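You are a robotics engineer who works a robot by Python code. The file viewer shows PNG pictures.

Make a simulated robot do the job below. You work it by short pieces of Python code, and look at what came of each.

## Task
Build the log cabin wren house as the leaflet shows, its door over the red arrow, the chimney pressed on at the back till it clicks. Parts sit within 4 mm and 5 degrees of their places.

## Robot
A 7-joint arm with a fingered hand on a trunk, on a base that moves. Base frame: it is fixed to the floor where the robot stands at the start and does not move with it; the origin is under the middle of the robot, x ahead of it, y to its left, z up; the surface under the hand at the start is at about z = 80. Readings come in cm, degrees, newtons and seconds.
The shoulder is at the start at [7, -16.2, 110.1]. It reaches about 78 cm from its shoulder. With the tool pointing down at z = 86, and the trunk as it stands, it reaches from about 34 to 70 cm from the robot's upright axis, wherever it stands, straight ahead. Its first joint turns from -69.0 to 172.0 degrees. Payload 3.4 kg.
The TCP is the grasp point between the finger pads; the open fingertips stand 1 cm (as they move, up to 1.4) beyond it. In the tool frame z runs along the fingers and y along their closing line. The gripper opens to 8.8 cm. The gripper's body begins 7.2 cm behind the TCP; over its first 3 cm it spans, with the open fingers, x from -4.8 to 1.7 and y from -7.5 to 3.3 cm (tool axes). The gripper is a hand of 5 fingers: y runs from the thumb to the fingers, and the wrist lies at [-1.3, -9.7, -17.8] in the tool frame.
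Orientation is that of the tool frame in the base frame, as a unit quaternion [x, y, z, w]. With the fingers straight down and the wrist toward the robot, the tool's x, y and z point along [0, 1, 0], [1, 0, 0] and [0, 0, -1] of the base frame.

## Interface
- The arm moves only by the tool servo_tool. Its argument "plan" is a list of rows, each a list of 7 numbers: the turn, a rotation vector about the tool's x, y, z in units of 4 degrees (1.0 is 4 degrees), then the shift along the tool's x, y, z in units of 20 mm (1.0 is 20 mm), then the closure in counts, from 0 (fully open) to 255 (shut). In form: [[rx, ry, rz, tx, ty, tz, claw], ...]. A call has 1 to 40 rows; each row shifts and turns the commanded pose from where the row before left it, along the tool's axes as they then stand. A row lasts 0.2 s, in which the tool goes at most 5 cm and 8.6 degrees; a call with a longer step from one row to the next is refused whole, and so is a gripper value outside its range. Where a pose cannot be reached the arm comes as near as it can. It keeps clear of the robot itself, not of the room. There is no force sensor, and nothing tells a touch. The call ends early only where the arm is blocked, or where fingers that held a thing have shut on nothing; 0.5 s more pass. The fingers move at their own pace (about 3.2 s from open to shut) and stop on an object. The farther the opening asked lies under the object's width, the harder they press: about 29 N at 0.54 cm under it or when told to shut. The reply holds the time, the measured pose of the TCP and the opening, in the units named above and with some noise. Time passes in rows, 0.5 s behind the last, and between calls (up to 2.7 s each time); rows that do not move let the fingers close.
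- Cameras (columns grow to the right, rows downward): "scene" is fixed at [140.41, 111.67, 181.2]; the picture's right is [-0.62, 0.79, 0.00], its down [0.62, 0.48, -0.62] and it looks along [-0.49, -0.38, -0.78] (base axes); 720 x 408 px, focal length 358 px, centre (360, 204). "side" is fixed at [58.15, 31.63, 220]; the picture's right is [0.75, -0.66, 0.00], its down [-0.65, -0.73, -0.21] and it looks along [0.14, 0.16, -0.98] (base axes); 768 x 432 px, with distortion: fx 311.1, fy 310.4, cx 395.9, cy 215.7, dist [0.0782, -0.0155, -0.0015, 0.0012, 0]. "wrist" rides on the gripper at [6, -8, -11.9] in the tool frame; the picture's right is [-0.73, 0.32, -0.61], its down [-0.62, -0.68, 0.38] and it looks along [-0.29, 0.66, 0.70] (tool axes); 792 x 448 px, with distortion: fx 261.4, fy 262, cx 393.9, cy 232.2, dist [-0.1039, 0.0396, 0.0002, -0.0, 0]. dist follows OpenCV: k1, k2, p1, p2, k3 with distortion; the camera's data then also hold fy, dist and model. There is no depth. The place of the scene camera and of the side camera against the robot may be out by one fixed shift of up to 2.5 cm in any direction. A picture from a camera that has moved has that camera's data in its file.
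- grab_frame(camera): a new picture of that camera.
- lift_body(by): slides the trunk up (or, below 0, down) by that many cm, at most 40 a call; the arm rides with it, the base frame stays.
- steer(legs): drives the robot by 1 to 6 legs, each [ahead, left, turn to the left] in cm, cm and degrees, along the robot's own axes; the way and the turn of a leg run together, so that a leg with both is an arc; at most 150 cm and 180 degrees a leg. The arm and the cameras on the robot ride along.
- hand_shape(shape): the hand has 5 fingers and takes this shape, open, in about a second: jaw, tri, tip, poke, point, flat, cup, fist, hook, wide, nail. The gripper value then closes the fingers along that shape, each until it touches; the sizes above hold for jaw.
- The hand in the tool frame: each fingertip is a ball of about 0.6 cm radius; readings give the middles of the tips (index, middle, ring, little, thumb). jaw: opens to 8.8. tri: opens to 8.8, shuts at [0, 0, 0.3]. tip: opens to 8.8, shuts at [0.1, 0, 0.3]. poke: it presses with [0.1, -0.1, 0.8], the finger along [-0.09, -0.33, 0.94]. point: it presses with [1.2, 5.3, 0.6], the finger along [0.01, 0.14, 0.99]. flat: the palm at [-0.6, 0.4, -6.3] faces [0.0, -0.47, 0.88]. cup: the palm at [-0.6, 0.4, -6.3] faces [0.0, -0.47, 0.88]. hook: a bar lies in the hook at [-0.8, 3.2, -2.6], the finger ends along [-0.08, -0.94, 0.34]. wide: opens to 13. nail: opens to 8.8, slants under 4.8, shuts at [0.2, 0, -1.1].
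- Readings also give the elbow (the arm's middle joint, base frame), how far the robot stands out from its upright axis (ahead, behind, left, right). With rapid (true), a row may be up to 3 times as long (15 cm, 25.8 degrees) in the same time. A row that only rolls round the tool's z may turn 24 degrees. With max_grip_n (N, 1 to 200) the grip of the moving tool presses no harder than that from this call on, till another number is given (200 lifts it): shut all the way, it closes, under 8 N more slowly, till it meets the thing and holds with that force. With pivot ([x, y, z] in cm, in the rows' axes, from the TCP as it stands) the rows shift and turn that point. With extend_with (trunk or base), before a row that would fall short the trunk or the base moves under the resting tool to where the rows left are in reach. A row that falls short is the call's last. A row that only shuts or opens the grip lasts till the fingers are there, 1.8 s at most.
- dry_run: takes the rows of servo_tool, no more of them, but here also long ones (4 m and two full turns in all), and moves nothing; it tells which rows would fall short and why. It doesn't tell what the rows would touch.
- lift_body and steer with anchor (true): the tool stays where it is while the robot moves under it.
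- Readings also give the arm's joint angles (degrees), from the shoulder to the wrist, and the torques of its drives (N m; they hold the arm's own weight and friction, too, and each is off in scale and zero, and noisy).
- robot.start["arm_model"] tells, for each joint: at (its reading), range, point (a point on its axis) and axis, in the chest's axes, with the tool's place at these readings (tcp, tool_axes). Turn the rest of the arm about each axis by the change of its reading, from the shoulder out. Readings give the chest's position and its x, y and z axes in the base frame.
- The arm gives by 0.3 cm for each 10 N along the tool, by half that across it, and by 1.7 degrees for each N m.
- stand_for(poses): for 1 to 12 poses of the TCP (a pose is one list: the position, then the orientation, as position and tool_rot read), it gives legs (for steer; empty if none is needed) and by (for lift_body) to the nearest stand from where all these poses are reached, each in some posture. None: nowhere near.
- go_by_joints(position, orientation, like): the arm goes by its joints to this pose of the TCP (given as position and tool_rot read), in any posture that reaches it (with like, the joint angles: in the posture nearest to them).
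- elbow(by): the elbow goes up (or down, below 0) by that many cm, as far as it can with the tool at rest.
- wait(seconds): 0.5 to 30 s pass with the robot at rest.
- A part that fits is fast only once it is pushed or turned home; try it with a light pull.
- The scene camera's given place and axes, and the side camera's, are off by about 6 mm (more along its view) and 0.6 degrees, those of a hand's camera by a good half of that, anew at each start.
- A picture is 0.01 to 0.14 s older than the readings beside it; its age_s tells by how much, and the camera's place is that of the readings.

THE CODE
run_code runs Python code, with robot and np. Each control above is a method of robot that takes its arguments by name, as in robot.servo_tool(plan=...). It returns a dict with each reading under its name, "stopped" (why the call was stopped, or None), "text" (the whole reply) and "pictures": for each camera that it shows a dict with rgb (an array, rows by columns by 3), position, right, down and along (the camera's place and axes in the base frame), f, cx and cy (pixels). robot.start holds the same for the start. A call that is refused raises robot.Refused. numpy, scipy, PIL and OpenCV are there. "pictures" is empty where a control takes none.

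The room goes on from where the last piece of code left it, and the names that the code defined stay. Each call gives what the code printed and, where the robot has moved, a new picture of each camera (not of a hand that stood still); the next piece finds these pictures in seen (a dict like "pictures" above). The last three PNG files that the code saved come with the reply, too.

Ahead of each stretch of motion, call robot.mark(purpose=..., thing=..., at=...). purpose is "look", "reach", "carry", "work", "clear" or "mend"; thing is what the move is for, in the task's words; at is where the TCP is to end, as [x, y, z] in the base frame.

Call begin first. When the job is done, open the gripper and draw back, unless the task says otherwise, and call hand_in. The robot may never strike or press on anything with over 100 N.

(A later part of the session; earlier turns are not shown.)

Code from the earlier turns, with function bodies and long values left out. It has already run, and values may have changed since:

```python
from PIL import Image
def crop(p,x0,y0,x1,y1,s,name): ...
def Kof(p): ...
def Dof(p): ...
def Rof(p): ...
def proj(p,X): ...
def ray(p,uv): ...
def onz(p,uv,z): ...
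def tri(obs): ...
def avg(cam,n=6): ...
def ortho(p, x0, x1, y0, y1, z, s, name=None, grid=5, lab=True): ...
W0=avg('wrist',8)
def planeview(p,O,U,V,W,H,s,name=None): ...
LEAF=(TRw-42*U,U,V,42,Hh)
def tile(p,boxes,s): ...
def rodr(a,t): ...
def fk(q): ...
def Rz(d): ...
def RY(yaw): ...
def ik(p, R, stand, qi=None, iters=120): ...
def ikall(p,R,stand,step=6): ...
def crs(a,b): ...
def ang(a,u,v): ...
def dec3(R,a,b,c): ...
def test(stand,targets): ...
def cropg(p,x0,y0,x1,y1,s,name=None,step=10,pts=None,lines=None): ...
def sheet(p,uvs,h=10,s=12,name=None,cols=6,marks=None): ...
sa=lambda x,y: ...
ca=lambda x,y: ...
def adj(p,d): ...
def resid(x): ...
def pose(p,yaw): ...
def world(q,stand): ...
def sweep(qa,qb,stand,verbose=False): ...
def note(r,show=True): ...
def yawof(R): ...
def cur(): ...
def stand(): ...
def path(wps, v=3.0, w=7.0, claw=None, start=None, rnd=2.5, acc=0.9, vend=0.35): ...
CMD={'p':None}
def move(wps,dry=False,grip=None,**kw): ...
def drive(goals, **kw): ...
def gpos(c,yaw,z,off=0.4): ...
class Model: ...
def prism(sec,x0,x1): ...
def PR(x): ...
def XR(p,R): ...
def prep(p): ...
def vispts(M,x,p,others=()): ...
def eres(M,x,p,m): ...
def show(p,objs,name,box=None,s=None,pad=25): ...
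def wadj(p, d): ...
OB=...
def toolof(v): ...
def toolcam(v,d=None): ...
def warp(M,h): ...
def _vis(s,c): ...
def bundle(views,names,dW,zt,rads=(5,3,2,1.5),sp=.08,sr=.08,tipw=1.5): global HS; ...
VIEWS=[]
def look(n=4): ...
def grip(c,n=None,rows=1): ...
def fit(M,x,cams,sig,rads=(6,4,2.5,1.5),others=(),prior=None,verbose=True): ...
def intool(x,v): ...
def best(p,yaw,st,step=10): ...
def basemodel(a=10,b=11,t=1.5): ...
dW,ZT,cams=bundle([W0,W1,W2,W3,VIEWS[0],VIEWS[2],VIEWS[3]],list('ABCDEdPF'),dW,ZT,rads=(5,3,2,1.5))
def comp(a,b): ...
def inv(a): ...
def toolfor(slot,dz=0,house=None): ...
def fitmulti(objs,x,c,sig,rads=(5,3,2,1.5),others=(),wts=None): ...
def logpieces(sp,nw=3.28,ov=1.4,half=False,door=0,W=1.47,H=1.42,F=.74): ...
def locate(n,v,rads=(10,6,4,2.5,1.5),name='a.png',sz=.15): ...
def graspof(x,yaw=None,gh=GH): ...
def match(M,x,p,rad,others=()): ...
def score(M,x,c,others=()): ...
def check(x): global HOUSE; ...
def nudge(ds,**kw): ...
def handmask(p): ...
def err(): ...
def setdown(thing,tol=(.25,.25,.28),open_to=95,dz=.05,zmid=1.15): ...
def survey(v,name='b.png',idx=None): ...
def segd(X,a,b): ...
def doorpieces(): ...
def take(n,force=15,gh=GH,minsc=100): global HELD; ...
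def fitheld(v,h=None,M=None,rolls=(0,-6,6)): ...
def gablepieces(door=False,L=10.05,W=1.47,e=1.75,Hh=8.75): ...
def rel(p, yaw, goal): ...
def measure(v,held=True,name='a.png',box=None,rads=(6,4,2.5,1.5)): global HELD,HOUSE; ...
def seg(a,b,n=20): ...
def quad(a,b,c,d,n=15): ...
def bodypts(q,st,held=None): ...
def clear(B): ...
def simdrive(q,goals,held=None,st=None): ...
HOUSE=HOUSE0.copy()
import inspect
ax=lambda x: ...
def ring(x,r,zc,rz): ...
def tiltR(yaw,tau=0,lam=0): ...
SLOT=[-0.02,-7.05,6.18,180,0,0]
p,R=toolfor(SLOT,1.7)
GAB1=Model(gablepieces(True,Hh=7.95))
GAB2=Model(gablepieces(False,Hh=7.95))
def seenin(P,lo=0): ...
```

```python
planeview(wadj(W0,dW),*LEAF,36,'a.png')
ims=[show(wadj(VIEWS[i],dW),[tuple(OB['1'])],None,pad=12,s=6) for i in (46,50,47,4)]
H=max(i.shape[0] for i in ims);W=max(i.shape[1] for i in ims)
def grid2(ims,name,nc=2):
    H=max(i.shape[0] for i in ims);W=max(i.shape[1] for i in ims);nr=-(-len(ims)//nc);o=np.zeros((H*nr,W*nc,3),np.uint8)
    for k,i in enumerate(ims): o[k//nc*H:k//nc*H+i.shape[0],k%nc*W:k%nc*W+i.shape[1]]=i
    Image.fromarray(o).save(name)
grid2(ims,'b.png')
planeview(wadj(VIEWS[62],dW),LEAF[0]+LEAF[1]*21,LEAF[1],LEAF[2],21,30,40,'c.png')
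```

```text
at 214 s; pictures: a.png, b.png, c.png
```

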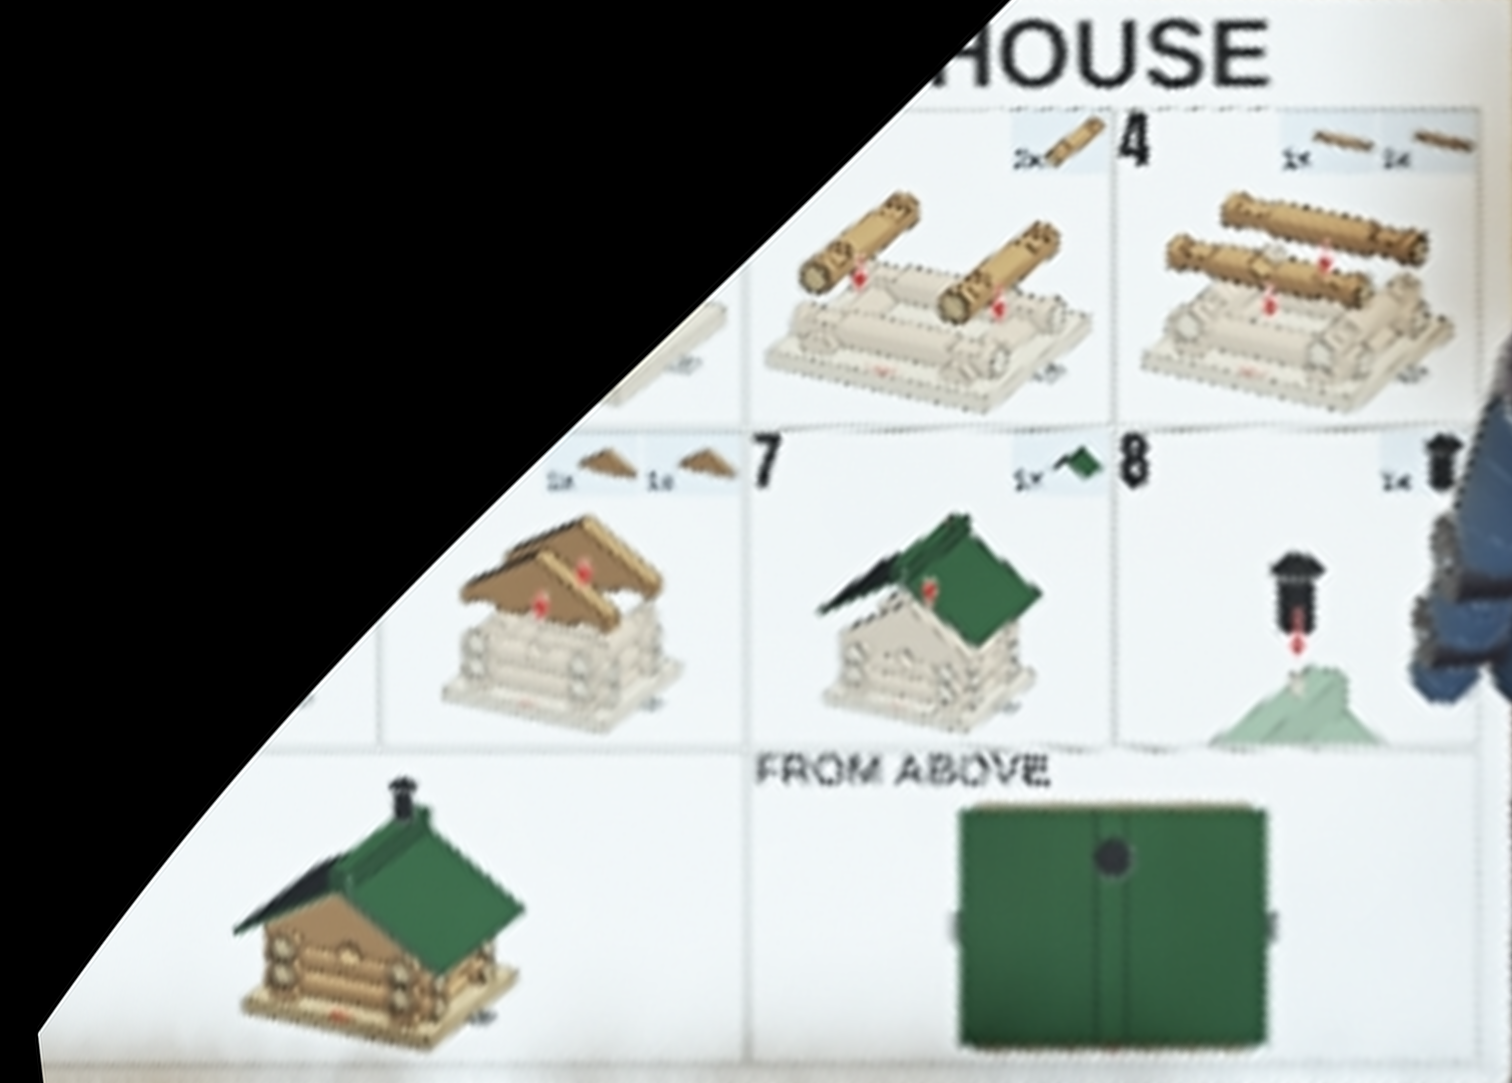

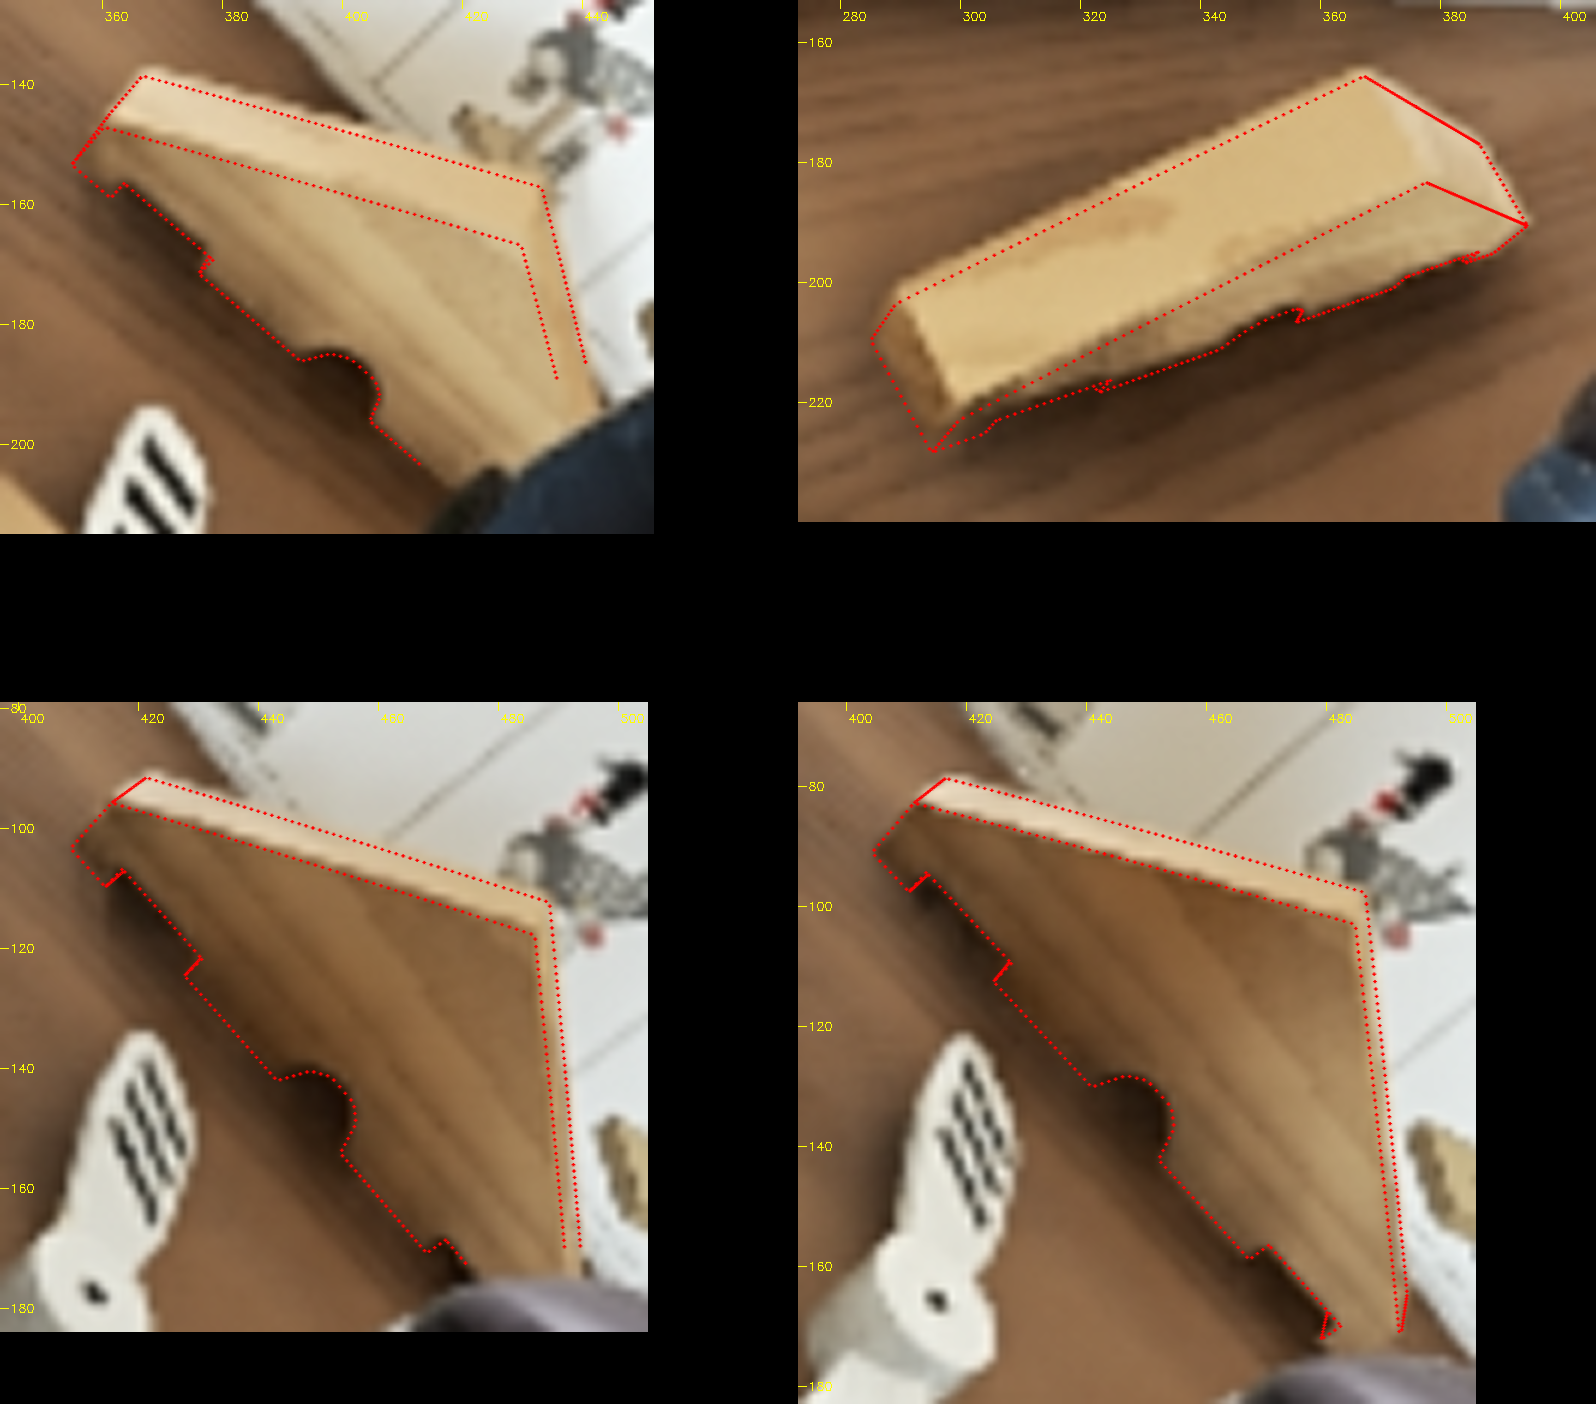

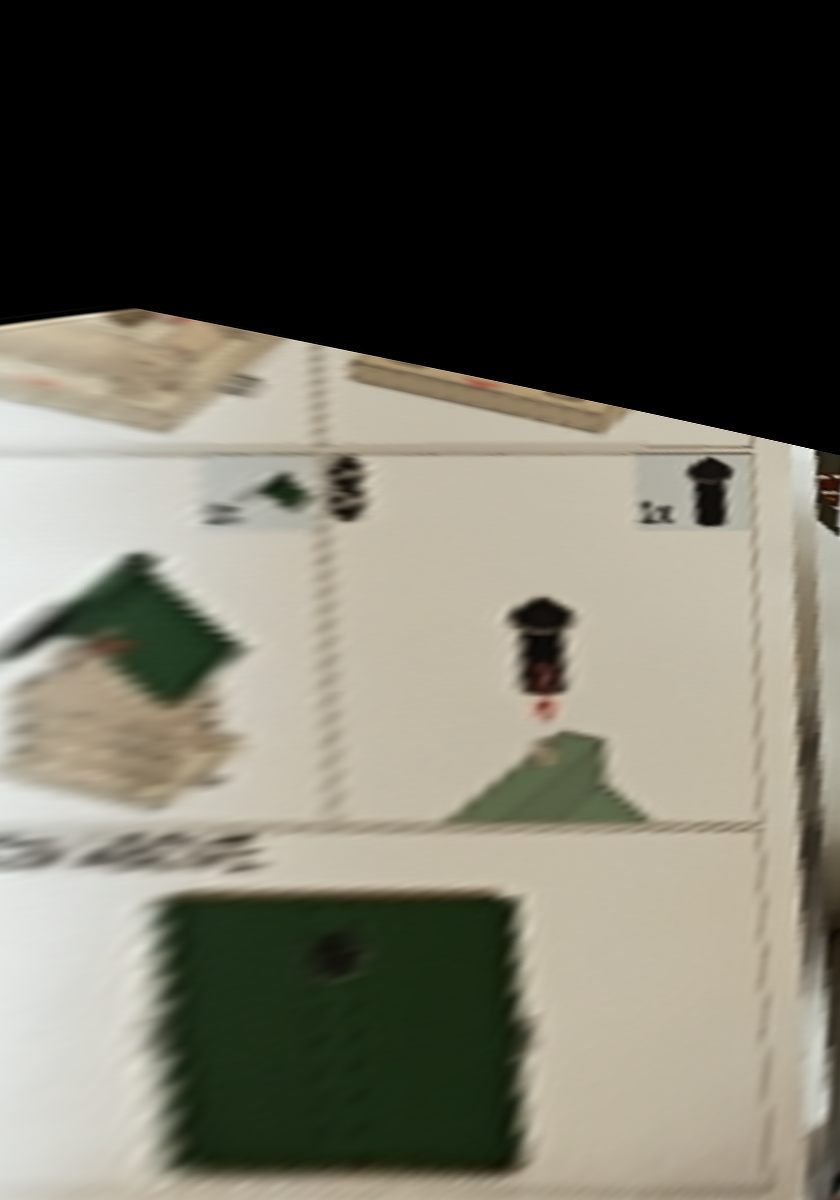

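```python
GG=np.array([-.2,-.22,4.4,4.5,0,180])
pg,Rg=graspof(OB['1'][1],0,GG);print(pg,yawof(Rg))
Z=stand()[3]
for s in [(16,79,0),(18,78,0),(20,77,0),(22,76,0)]: print(s,best(pg,Rg,s+(Z,)))
pp=PR(comp(comp(HOUSE,[-5.52,0,6.15,90,0,0]),inv(GG)));print(pp[0],yawof(pp[1]))
for s in [(0,80,0),(-5,80,0),(-10,80,0),(-15,80,0),(-5,90,0),(-10,90,0),(-5,100,-20),(0,100,-30)]: print(s,best(*pp,s+(Z,))[:3],best(pp[0]+[0,0,8],pp[1],s+(Z,))[:3])
```

```text
[81.   66.72 84.42] -0.12639905071864865
(16, 79, 0) (-1, 0, array([0., 0., 0., 0., 0., 0., 0.]), array([0., 0., 0.]))
(18, 78, 0) (np.float64(35.5410294468002), np.int64(70), array([ 51.08,  12.68, -72.06,  37.54,  31.97, -34.17,  44.44]), array([ 49.41,  57.74, 114.47]))
(20, 77, 0) (np.float64(40.547082991617145), np.int64(90), array([ 56.49,  17.55, -93.53,  49.12,  33.31, -35.16,  65.4 ]), array([ 52.13,  54.28, 116.21]))
(22, 76, 0) (np.float64(41.77731572960046), np.int64(100), array([  60.62,   19.4 , -105.22,   57.72,   30.69,  -37.06,   79.85]), array([ 54.77,  52.21, 117.7 ]))
[34.03 71.38 91.97] -0.05751352486359251
(0, 80, 0) (-1, 0, array([0., 0., 0., 0., 0., 0., 0.])) (-1, 0, array([0., 0., 0., 0., 0., 0., 0.]))
(-5, 80, 0) (np.float64(8.590149977774317), np.int64(120), array([  81.11,   28.78, -137.52,  121.85,   13.23,  -72.41,  127.37])) (np.float64(5.712512961590434), np.int64(120), array([  94.14,   31.59, -135.68,  134.  ,   23.55,  -75.29,  124.97]))
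(-10, 80, 0) (np.float64(14.681336864994776), np.int64(110), array([  75.54,   33.71, -124.14,  112.73,   17.49,  -66.32,  111.8 ])) (np.float64(13.916297127370143), np.int64(120), array([  95.35,   31.97, -133.08,  124.1 ,   28.31,  -66.46,  117.83]))
(-15, 80, 0) (np.float64(22.360068781474588), np.int64(110), array([  76.24,   31.72, -121.04,  102.13,   23.1 ,  -58.64,  105.17])) (np.float64(17.461868181919222), np.int64(110), array([  87.82,   35.29, -120.2 ,  113.07,   33.12,  -63.54,  101.79]))
(-5, 90, 0) (np.float64(19.88317983054131), np.int64(110), array([  64.39,   58.13, -115.5 ,  122.82,    6.14,  -61.12,  100.2 ])) (np.float64(8.922766357187442), np.int64(100), array([  65.38,   65.63, -101.34,  135.08,   19.49,  -68.79,   87.55]))
(-10, 90, 0) (np.float64(25.9709442114166), np.int64(110), array([  69.34,   53.73, -115.8 ,  113.65,   13.27,  -55.03,   97.47])) (np.float64(18.917916663752862), np.int64(110), array([  86.26,   57.88, -121.47,  125.08,   24.75,  -59.44,   94.07]))
(-5, 100, -20) (np.float64(36.95427020121529), np.int64(100), array([  61.99,   49.88, -102.3 ,  106.89,   22.06,  -44.05,   69.15])) (np.float64(26.028251914317934), np.int64(100), array([  75.08,   54.4 , -104.59,  117.97,   33.3 ,  -50.54,   66.33]))
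(0, 100, -30) (np.float64(33.41541088431025), np.int64(100), array([  64.96,   43.88, -108.16,  110.58,   19.56,  -45.13,   69.74])) (np.float64(22.16816548019007), np.int64(90), array([ 64.98,  49.27, -93.42, 121.83,  33.12, -56.51,  57.31]))
at 214 s; pictures: none, as the robot has not moved
```

```python
SG=(21,76,0);p0_,R0_=CMD['p']
robot.mark(purpose='reach',thing='door gable',at=pg.tolist())
ph,yh=rel([78.5,66.7,95.5],-.1,SG)
r=move([(p0_+[0,0,5],None),(p0_+[3,1.5,8],tiltR(80,5)),(ph,yh)],v=4,w=8.3,claw=85)
if not r['stopped']:
    r=drive([SG]);v=look();x=locate('1',v)
```

```text
t 218.1 stop None pos [62.37, 75.54, 95.55] yaw 0.00 ztilt [-0.24  0.41] w 6.03 
   q [65.5, 32.3, -92.0, 86.4, 33.1, -57.8, 73.1] tq [14.71, 0.89, 6.93, 1.72, -0.69, 0.21, -0.09] 
   elbow [36.99, 54.97, 121.28] base [4.66, 84.78, 0.4] chest [4.95, 84.75, 133.1]
legs [[16.0, -8.8, -0.3]]
t 220.2 stop None pos [78.32, 66.62, 95.53] yaw 0.00 ztilt [0. 0.] w 6.03 
   q [65.5, 32.3, -92.0, 86.6, 32.8, -58.1, 73.2] tq [14.96, 0.6, 7.17, 1.7, -0.61, 0.22, -0.13] 
   elbow [53.04, 45.75, 121.45] base [21.04, 76.32, 0.2] chest [20.9, 75.94, 133.14]
view 70 tool [78.33 66.65 95.47] yaw 0.18 tilt [-0.24  0.08]
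fit [80.76 66.39 80.11 84.72  0.    0.01] sd [0.03 0.02 0.05 0.11 0.05 0.05] n [319] rms 0.22
in tool [ -0.29   2.5   15.35   5.46  -0.06 179.76]
at 220 s; pictures: scene, wrist, side, a.png
```

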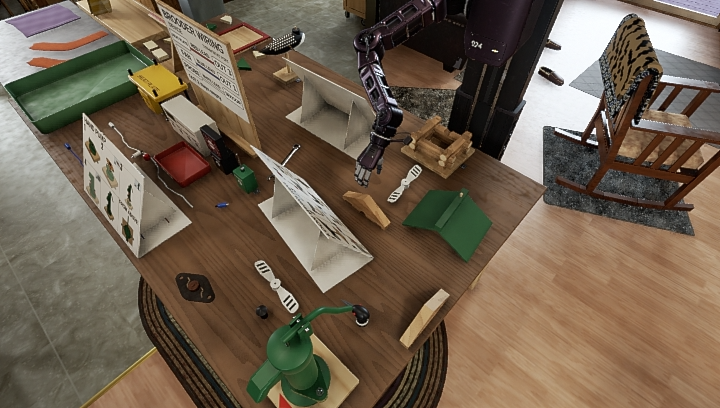

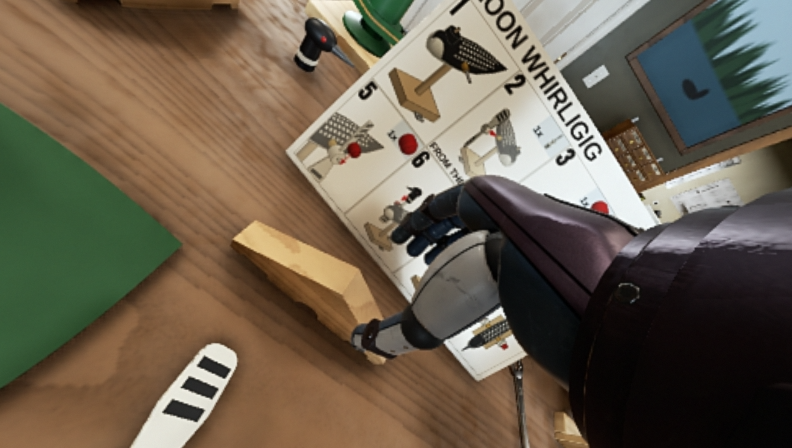

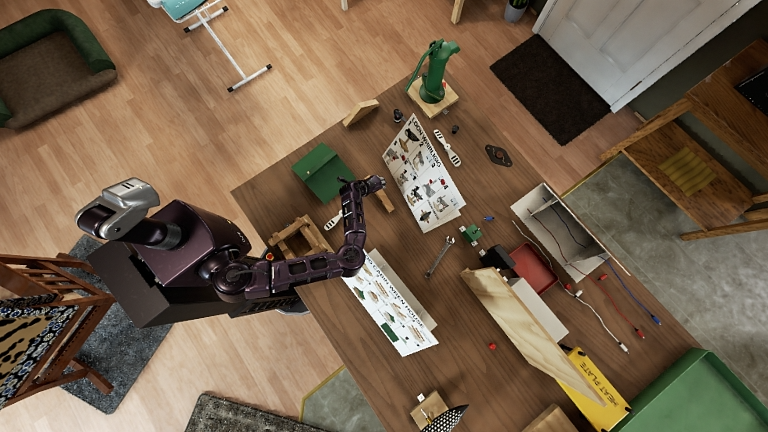

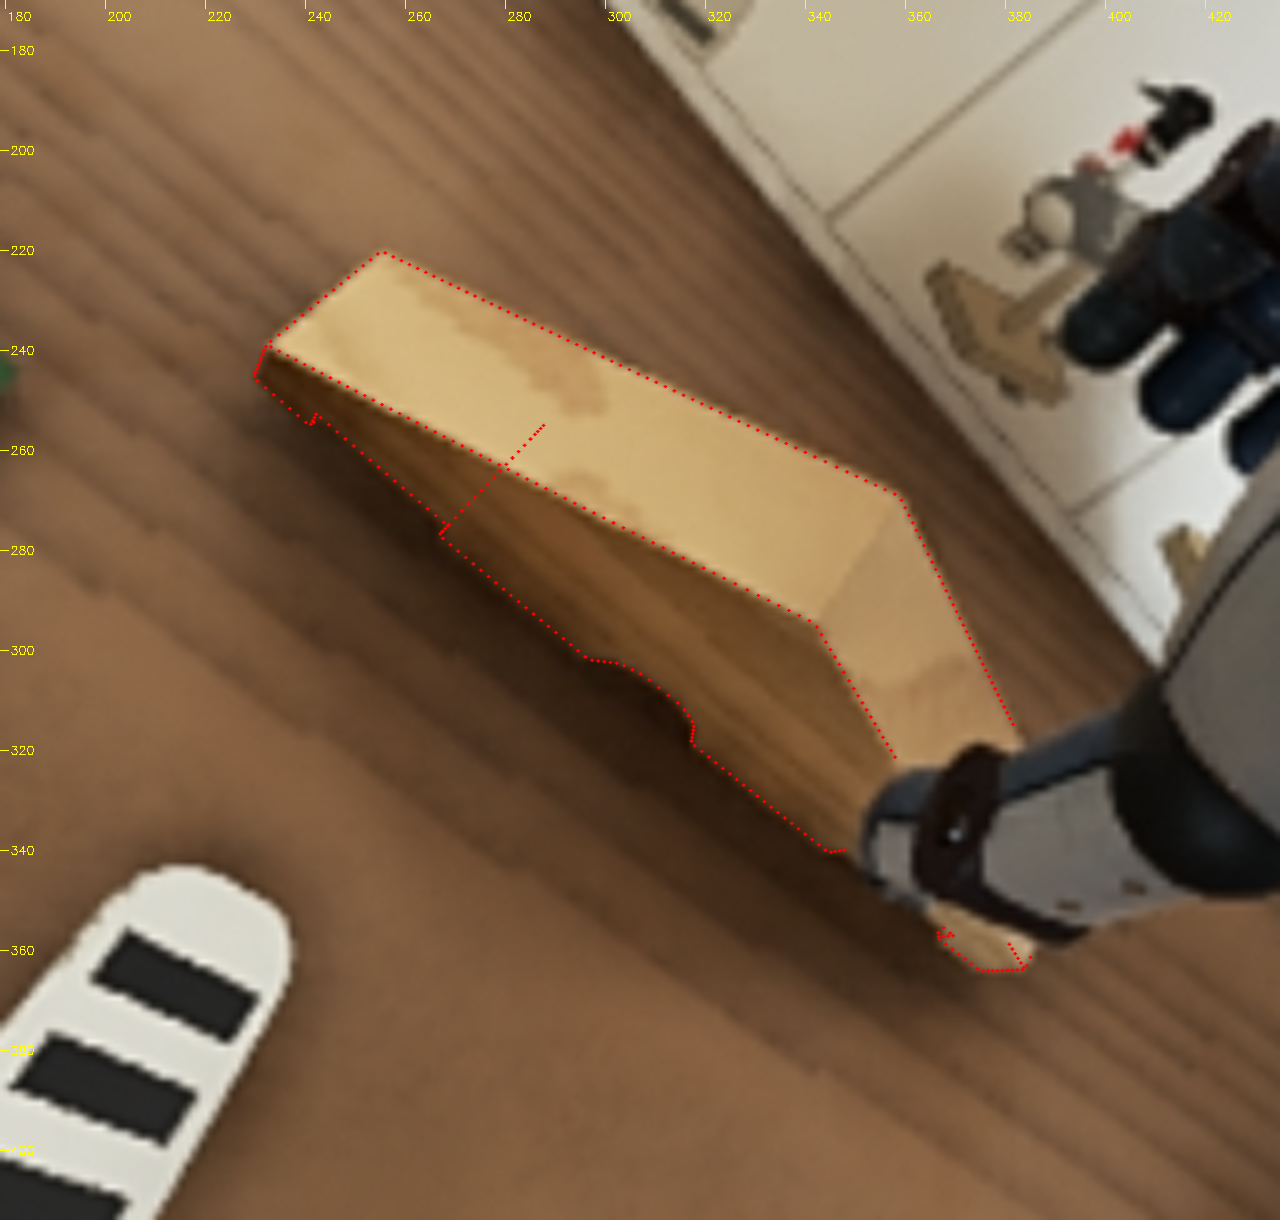

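```python
GG=np.array([-.2,-.2,4.5,4.5,0,180])
pg,Rg=graspof(OB['1'][1],0,GG)
robot.mark(purpose='reach',thing='door gable',at=pg.tolist())
r=move([(pg+[0,0,6],Rg),(pg,Rg)],v=2,rnd=1.2,acc=.6)
v=look();x=locate('1',v,rads=(6,4,2.5,1.5))
```

```text
t 222.5 stop None pos [81.08, 66.67, 84.78] yaw -0.65 ztilt [ 0.08 -0.08] w 6.03 
   q [56.3, 18.9, -93.4, 54.5, 29.5, -39.1, 70.1] tq [15.03, 1.16, 5.4, 1.68, -0.55, 0.12, -0.01] 
   elbow [52.58, 53.1, 116.09] base [21.04, 76.32, 0.2] chest [20.95, 75.93, 133.14]
view 71 tool [81.09 66.7  84.62] yaw -0.55 tilt [-0.12 -0.07]
fit [80.8  66.52 80.13 84.72  0.01  0.03] sd [0.01 0.01 0.02 0.07 0.05 0.05] n [264] rms 0.37
in tool [ -0.18  -0.27   4.49   4.73   0.07 179.92]
at 222 s; pictures: scene, wrist, side, a.png
```

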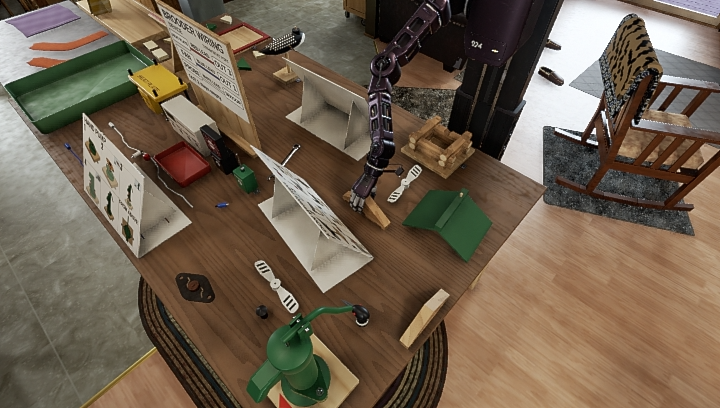

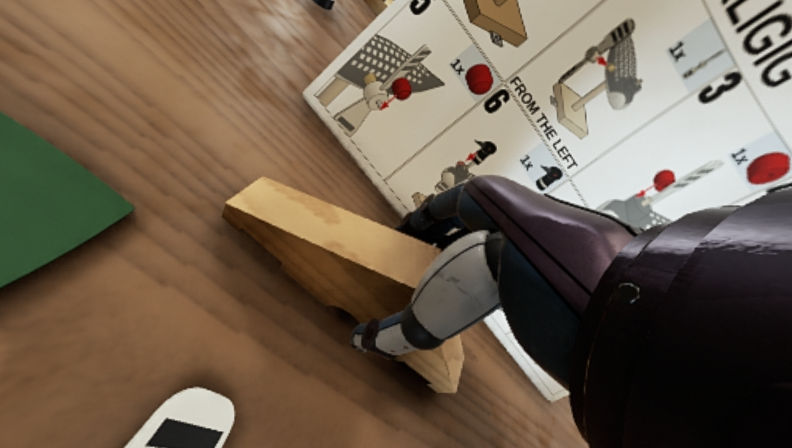

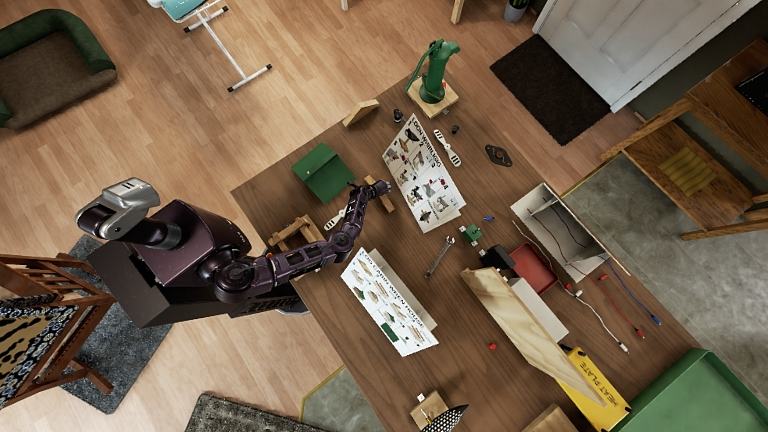

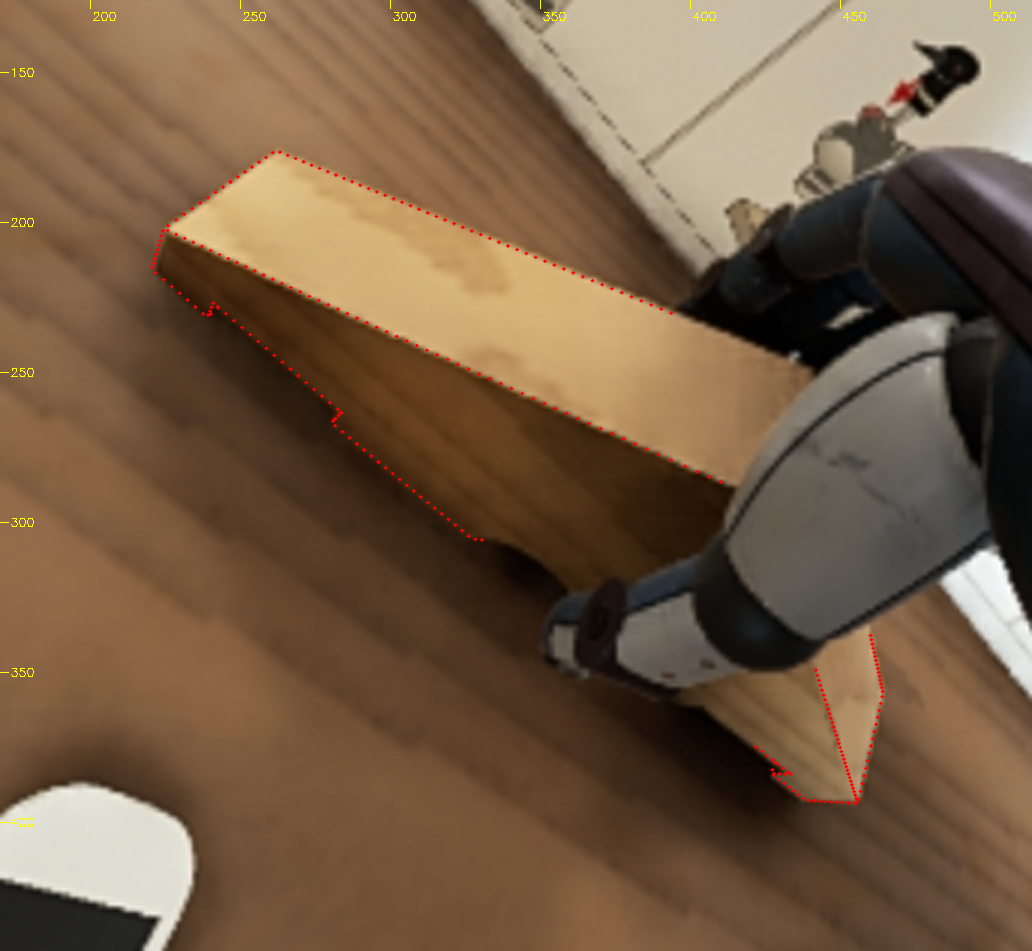

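```python
def gscore(kw):
    M=Model(gablepieces(True,**kw));s=0;e=0
    for i in (70,71,47,50,46):
        c=CAM.setdefault(i,prep(wadj(VIEWS[i],dW)));x=fit(M,OB['1'][1],c,[.3,.3,.1,1,.05,.05],rads=(3,2,1.5),verbose=False);s+=score(M,x,c)/len(vispts(M,x,c)[0])
    return s
CAM={}
for kw in [dict(Hh=7.95),dict(Hh=7.95,e=1.9),dict(Hh=8.05,e=1.9),dict(Hh=8.05,e=2.0),dict(Hh=7.95,e=2.0),dict(Hh=8.05,e=1.75),dict(Hh=8.05,e=1.9,W=1.5),dict(Hh=7.95,e=1.9,W=1.5),dict(Hh=8.0,e=1.9,W=1.5,L=10.15)]:
    print(kw,round(gscore(kw),3))
h=XR(*intool(OB['1'][1],VIEWS[71]))
grip(255,18)
v=look();HELD=(GAB1,fitheld(v,h,GAB1,rolls=(0,-3,3)));show(toolcam(v),[HELD],'b.png',pad=30)
```

```text
{'Hh': 7.95} 2.732
{'Hh': 7.95, 'e': 1.9} 2.68
{'Hh': 8.05, 'e': 1.9} 2.751
{'Hh': 8.05, 'e': 2.0} 2.648
{'Hh': 7.95, 'e': 2.0} 2.6
{'Hh': 8.05, 'e': 1.75} 2.808
{'Hh': 8.05, 'e': 1.9, 'W': 1.5} 2.773
{'Hh': 7.95, 'e': 1.9, 'W': 1.5} 2.71
{'Hh': 8.0, 'e': 1.9, 'W': 1.5, 'L': 10.15} 2.608
t 224.8 stop None pos [80.93, 66.67, 84.61] yaw -0.65 ztilt [-0.   -0.16] w 1.87 
   q [56.3, 19.0, -93.4, 54.6, 29.6, -39.2, 70.0] tq [15.98, 0.77, 5.08, 1.56, -0.29, 0.19, -0.03] 
   elbow [52.89, 52.75, 116.16] base [21.04, 76.31, 0.2] chest [20.94, 75.91, 133.14]
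   tips [[0.48, 1.69, 0.38], [-0.97, 1.44, 0.31], [-2.3, 1.26, 0.06], [-3.58, 1.2, -0.97], [0.12, -2.22, 0.28]]
view 72 tool [81.06 66.64 84.64] yaw -0.55 tilt [-0.17 -0.13]
  held 251 [ -0.15  -0.39   4.5    6.47   0.31 180.16]
  held 250 [ -0.15  -0.39   4.5    6.46   0.33 180.17]
  held 250 [ -0.15  -0.39   4.5    6.46   0.33 180.17]
at 225 s; pictures: scene, wrist, side, b.png
```

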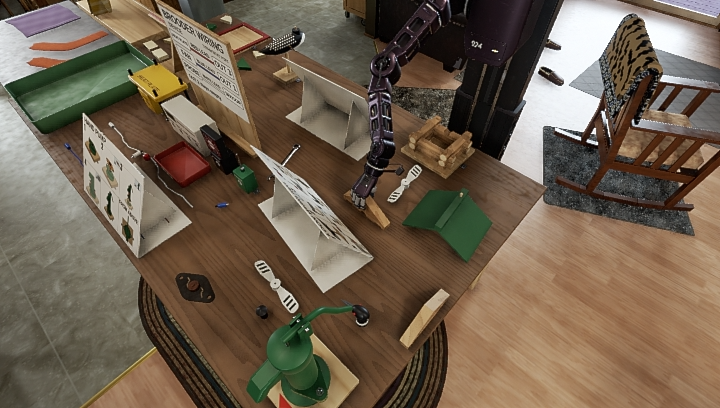

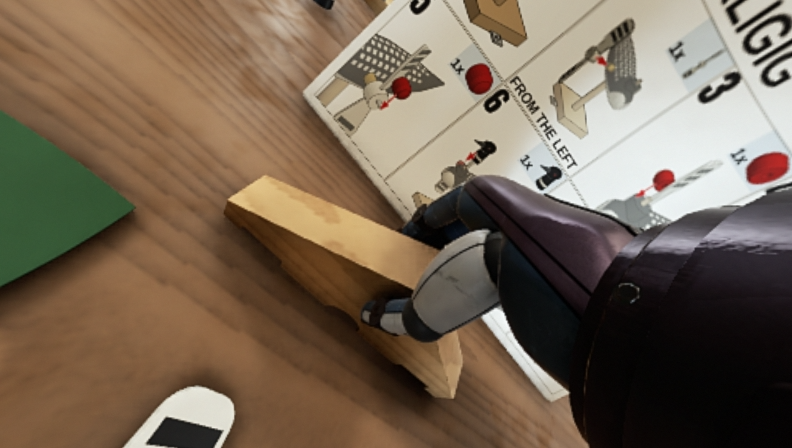

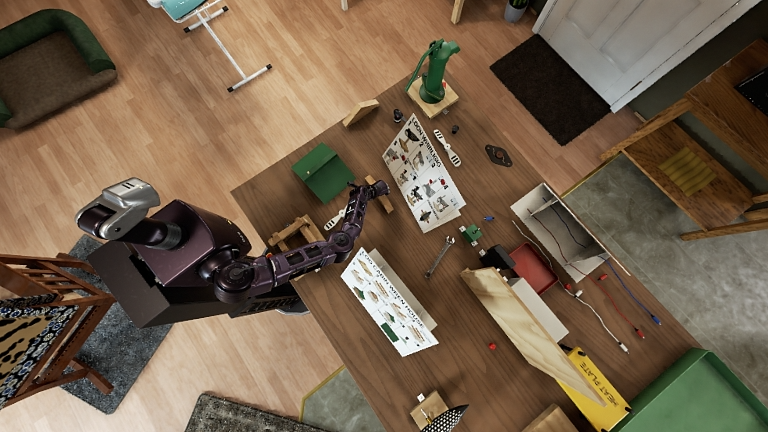

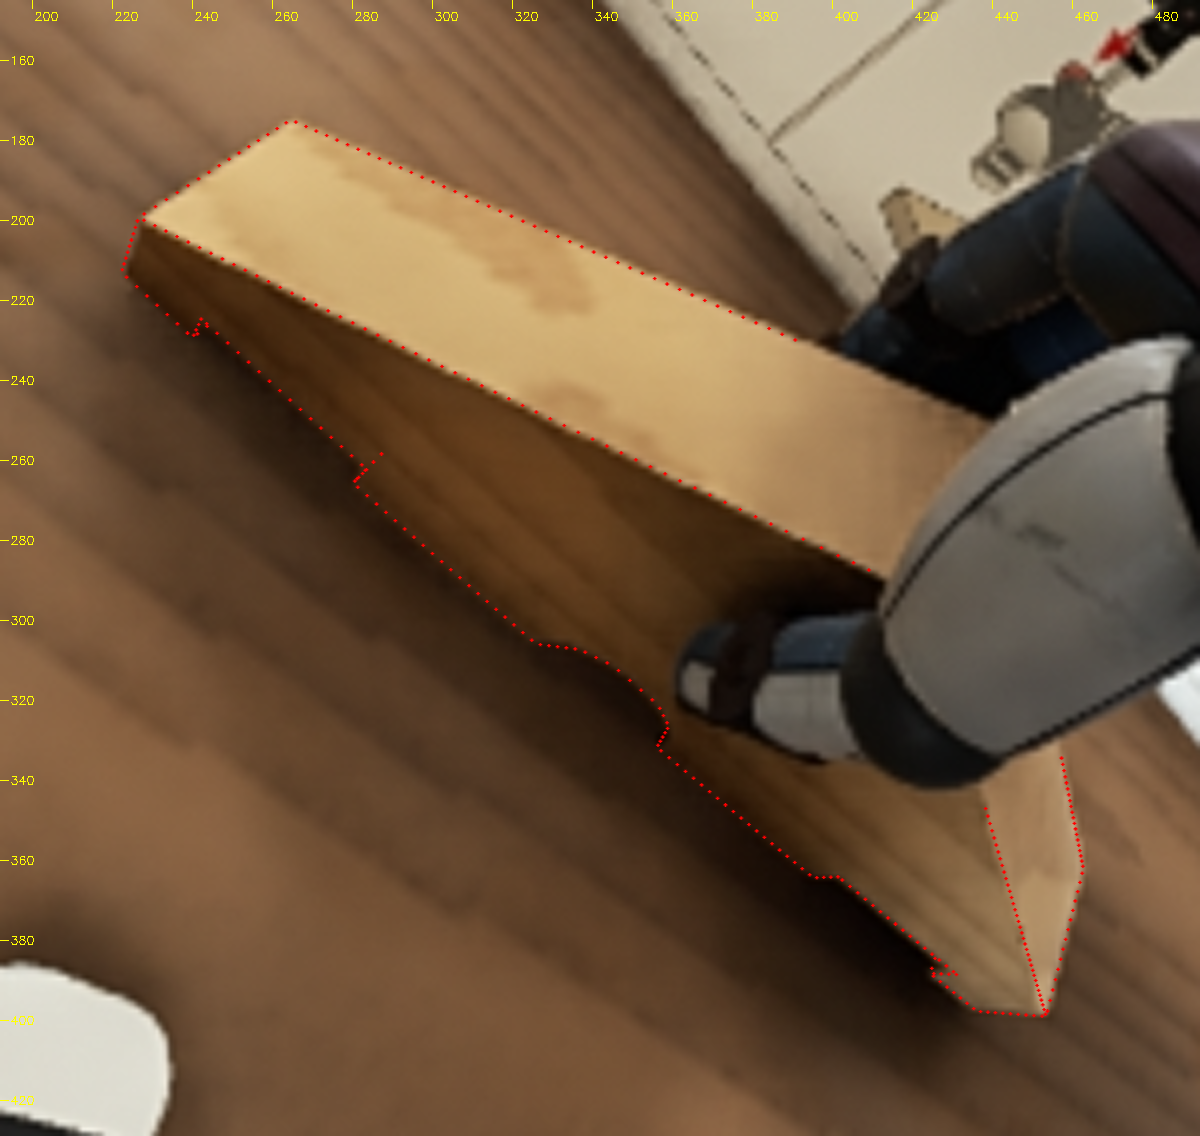

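```python
GAB1=Model(gablepieces(True,Hh=8.07,e=1.78,W=1.48));GAB2=Model(gablepieces(False,Hh=8.07,e=1.78,W=1.48));OB['1'][0]=GAB1;OB['2'][0]=GAB2
HELD=(GAB1,fitheld(VIEWS[72],HELD[1],GAB1,rolls=(0,)))
SLOT=[-5.51,-.03,6.22,90,0,0];SP=(-8,98,-18)
p,R=toolfor(SLOT,7);ph,yh=rel(p,yawof(R),SP);print(p,ph,yh)
b=best(ph,yh,stand());print(b);print({k:round(a,1) for k,a in clear(bodypts(b[2],stand(),HELD)).items()});simdrive(b[2],[SP],HELD)
rows,tr=path([(CMD['p'][0]+[0,0,5],None),(CMD['p'][0]+[-4,0,11],yh*.5),(ph,yh)],start=CMD['p'])
for P_,R_ in tr[::2]:
    b=best(P_,R_,stand());c=clear(bodypts(b[2],stand(),HELD));print(P_.round(),round(b[0]),[round(c[k],1) for k in ('leaf1','leaf2','roof')])
```

```text
held 262 [ -0.15  -0.35   4.58   6.6    0.04 179.68]
  held 260 [ -0.15  -0.35   4.58   6.61   0.02 179.67]
  held 259 [ -0.15  -0.35   4.58   6.61   0.01 179.66]
[34.2  71.33 99.21] [69.37 63.8  99.21] 20.293100311265114
(np.float64(31.255510007277522), np.int64(100), array([  75.08,   50.27, -104.86,  112.74,   34.17,  -48.95,   66.22]), array([ 48.99,  37.91, 126.83]))
{'pump': np.float64(46.1), 'leaf2': np.float64(19.5), 'leaf1': np.float64(9.1), 'leaf3': np.float64(62.2), 'roof': np.float64(16.4), 'gab2': np.float64(39.5), 'house': np.float64(17.0), 'loon': np.float64(51.1), 'axle': np.float64(48.6), 'edge': np.float64(31.9)}
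{'leaf2': 21.2, 'leaf1': 5.8, 'roof': 14.9, 'house': 5.1, 'leg': 1.8} extent [-8. 77.] [19. 98.]
[81. 67. 85.] 42 [np.float64(5.6), np.float64(5.8), np.float64(14.9)]
[81. 67. 89.] 38 [np.float64(7.0), np.float64(8.0), np.float64(13.5)]
[78. 67. 94.] 34 [np.float64(8.4), np.float64(12.2), np.float64(13.1)]
[73. 65. 97.] 33 [np.float64(8.8), np.float64(16.2), np.float64(14.4)]
[70. 64. 99.] 32 [np.float64(9.1), np.float64(19.0), np.float64(16.0)]
at 225 s; pictures: none, as the robot has not moved
```

```python
robot.mark(purpose='carry',thing='door gable',at=toolfor(SLOT,0)[0].tolist())
p0_=CMD['p'][0]
r=move([(p0_+[0,0,5],None),(p0_+[-4,0,11],yh*.5),(ph,yh)],v=3,acc=.6)
if not r['stopped'] and r['gripper_width']>1.5:
    r=drive([SP]);measure(look(),rads=(10,6,4,2.5,1.5))
```

```text
t 227.4 stop None pos [69.28, 63.79, 99.03] yaw 20.04 ztilt [0.16 0.03] w 1.86 
   q [67.2, 51.2, -94.9, 113.1, 34.4, -52.4, 60.9] tq [12.87, 1.95, 7.59, 2.04, -0.53, 0.38, -0.09] 
   elbow [47.82, 37.67, 124.52] base [21.04, 76.32, 0.2] chest [20.81, 75.86, 133.23]
legs [[-32.0, 17.5, -18.3]]
t 230.2 stop None pos [34.0, 71.71, 99.12] yaw 1.78 ztilt [0.57 0.09] w 1.86 
   q [67.0, 51.3, -94.8, 113.2, 33.8, -52.3, 61.2] tq [12.46, 1.93, 7.43, 2.17, -0.64, 0.37, -0.05] 
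   elbow [5.57, 53.66, 124.46] base [-8.2, 98.53, -18.1] chest [-7.97, 98.22, 133.13]
view 73 tool [34.1  71.58 99.06] yaw 1.75 tilt [0.37 0.13]
  held 234 [ -0.2   -0.35   4.58   6.79   0.23 179.3 ]
  held 234 [ -0.2   -0.35   4.58   6.79   0.24 179.3 ]
  held 234 [ -0.2   -0.35   4.58   6.79   0.24 179.3 ]
house [39.16 70.67 81.44 -4.58  0.07  0.08] sd [0.01 0.01 0.02 0.05 0.07 0.08] n [320, 0, 76, 51, 56, 231, 26, 179, 100] rms 0.31
held in house frame [-5.43  0.29 13.03 89.54 -0.31 -1.12]
at 230 s; pictures: scene, wrist, side, a.png
```

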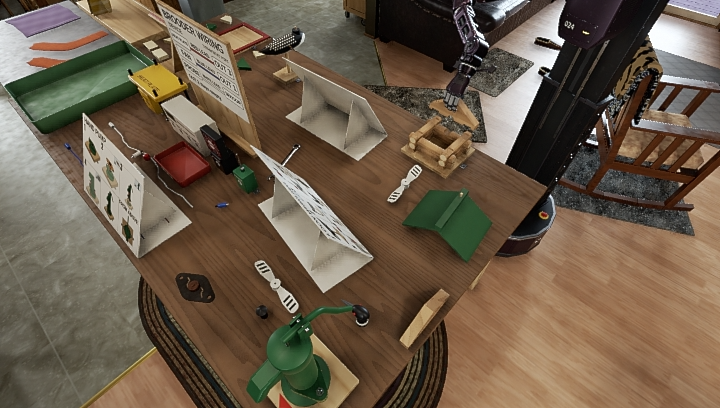

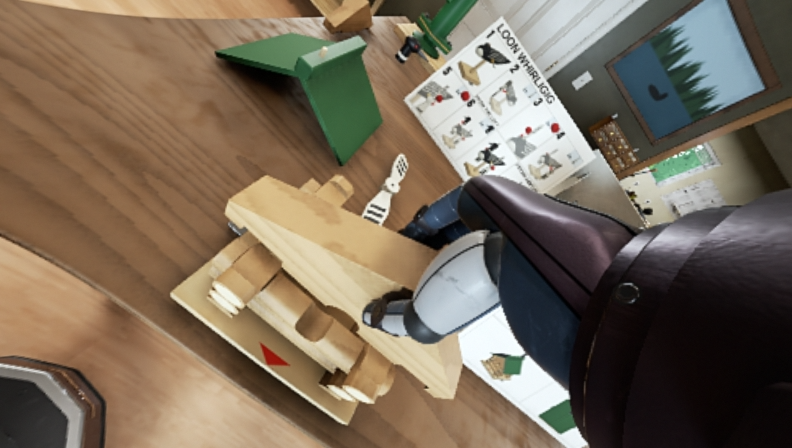

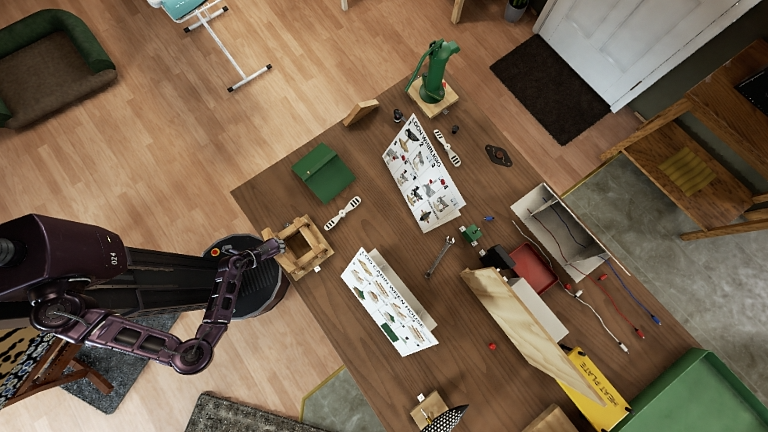

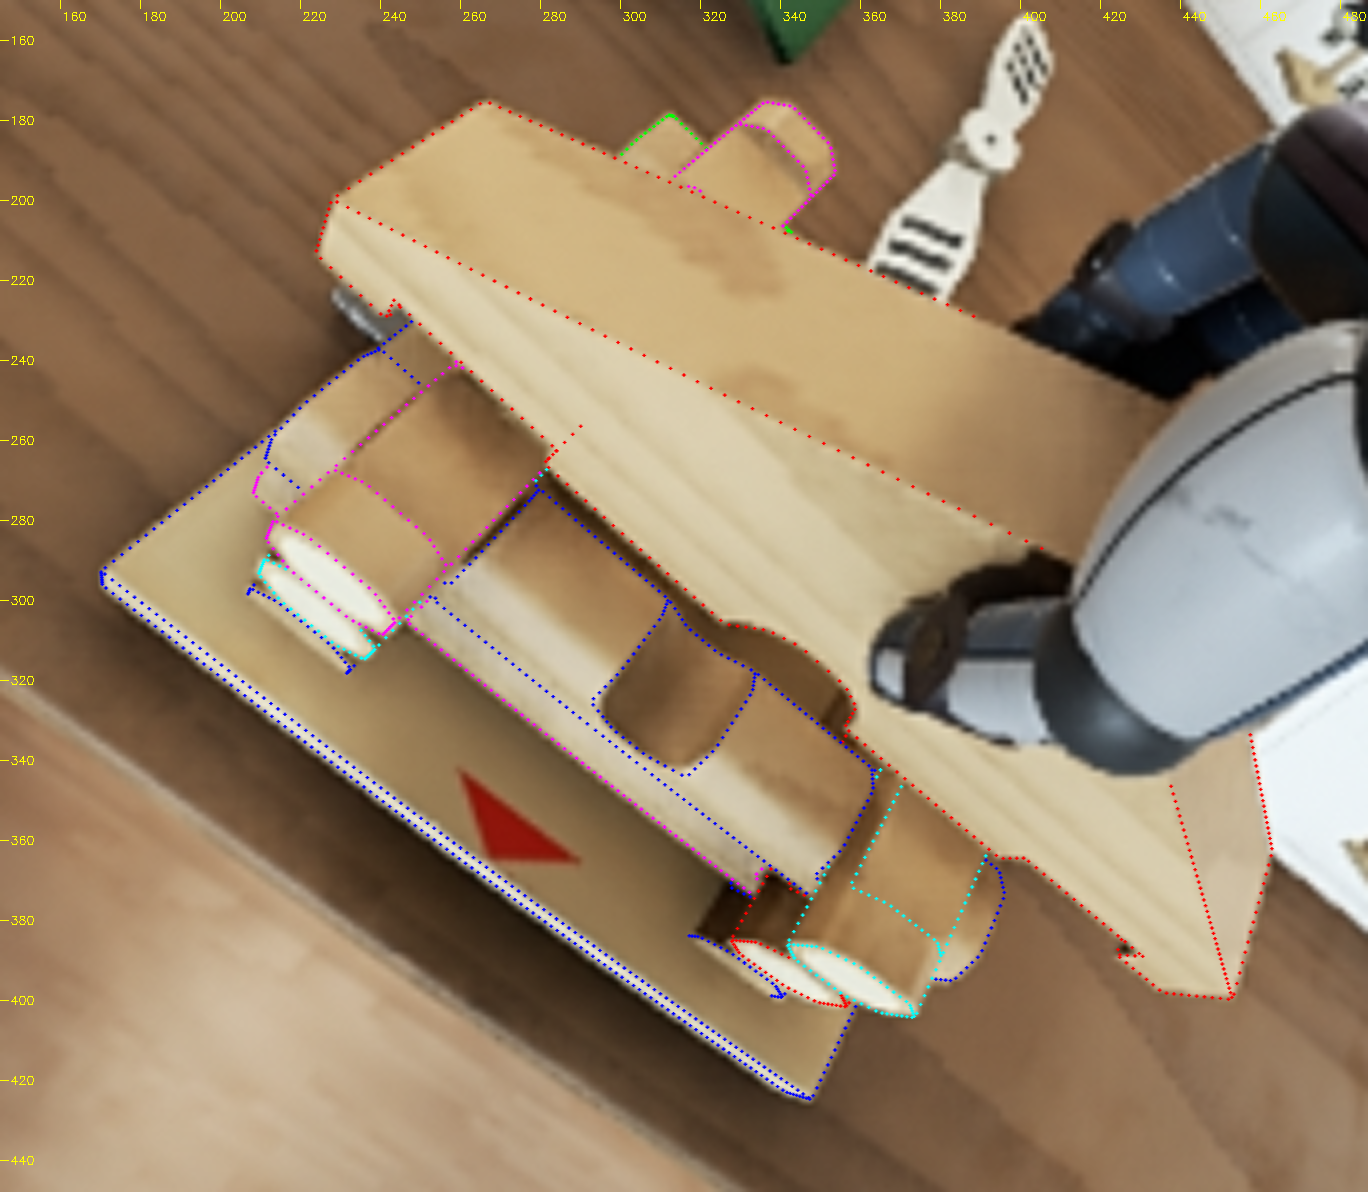

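```python
p,R=toolfor(SLOT,1.75)
move([(p+[0,0,2],R),(p,R)],v=1.5,acc=.5,rnd=1); measure(look()); print(err());survey(VIEWS[-1],idx=[4,6,7])
```

```text
t 231.8 stop None pos [34.05, 71.17, 94.02] yaw 2.11 ztilt [-0.65 -0.17] w 1.86 
   q [61.1, 48.5, -95.4, 105.8, 29.2, -47.1, 60.9] tq [12.12, 2.02, 7.59, 2.54, -0.58, 0.3, -0.1] 
   elbow [5.6, 54.53, 121.99] base [-8.21, 98.54, -18.1] chest [-7.98, 98.21, 133.25]
view 74 tool [34.04 71.36 93.94] yaw 2.30 tilt [-0.62 -0.1 ]
  held 236 [ -0.2   -0.33   4.59   6.85   0.09 179.18]
  held 236 [ -0.2   -0.33   4.59   6.85   0.08 179.17]
  held 236 [ -0.2   -0.33   4.59   6.85   0.09 179.17]
house [39.17 70.81 81.53 -4.67  0.08  0.12] sd [0.01 0.01 0.02 0.04 0.06 0.07] n [345, 14, 72, 56, 59, 102, 98, 215, 88] rms 0.36
held in house frame [-5.52 -0.1   7.82 90.12  0.18 -0.29]
(array([-5.52, -0.1 ,  7.82, 90.12,  0.18, -0.29]), array([-0.01, -0.07,  1.6 ,  0.12,  0.18, -0.29]))
house [39.17 70.81 81.53 -4.68  0.08  0.11] sd [0.01 0.01 0.02 0.04 0.06 0.07] n [348, 17, 70, 60, 66, 143, 102, 221, 91] rms 0.36
4 [-5.54 -0.07  4.62 90.36  0.15 -0.15]
6 [-0.02  7.01  6.13  0.31 -0.13 -0.47]
7 [   0.09   -7.09    6.14 -179.72    0.24    0.36]
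at 232 s; pictures: scene, wrist, side, a.png, b.png
```

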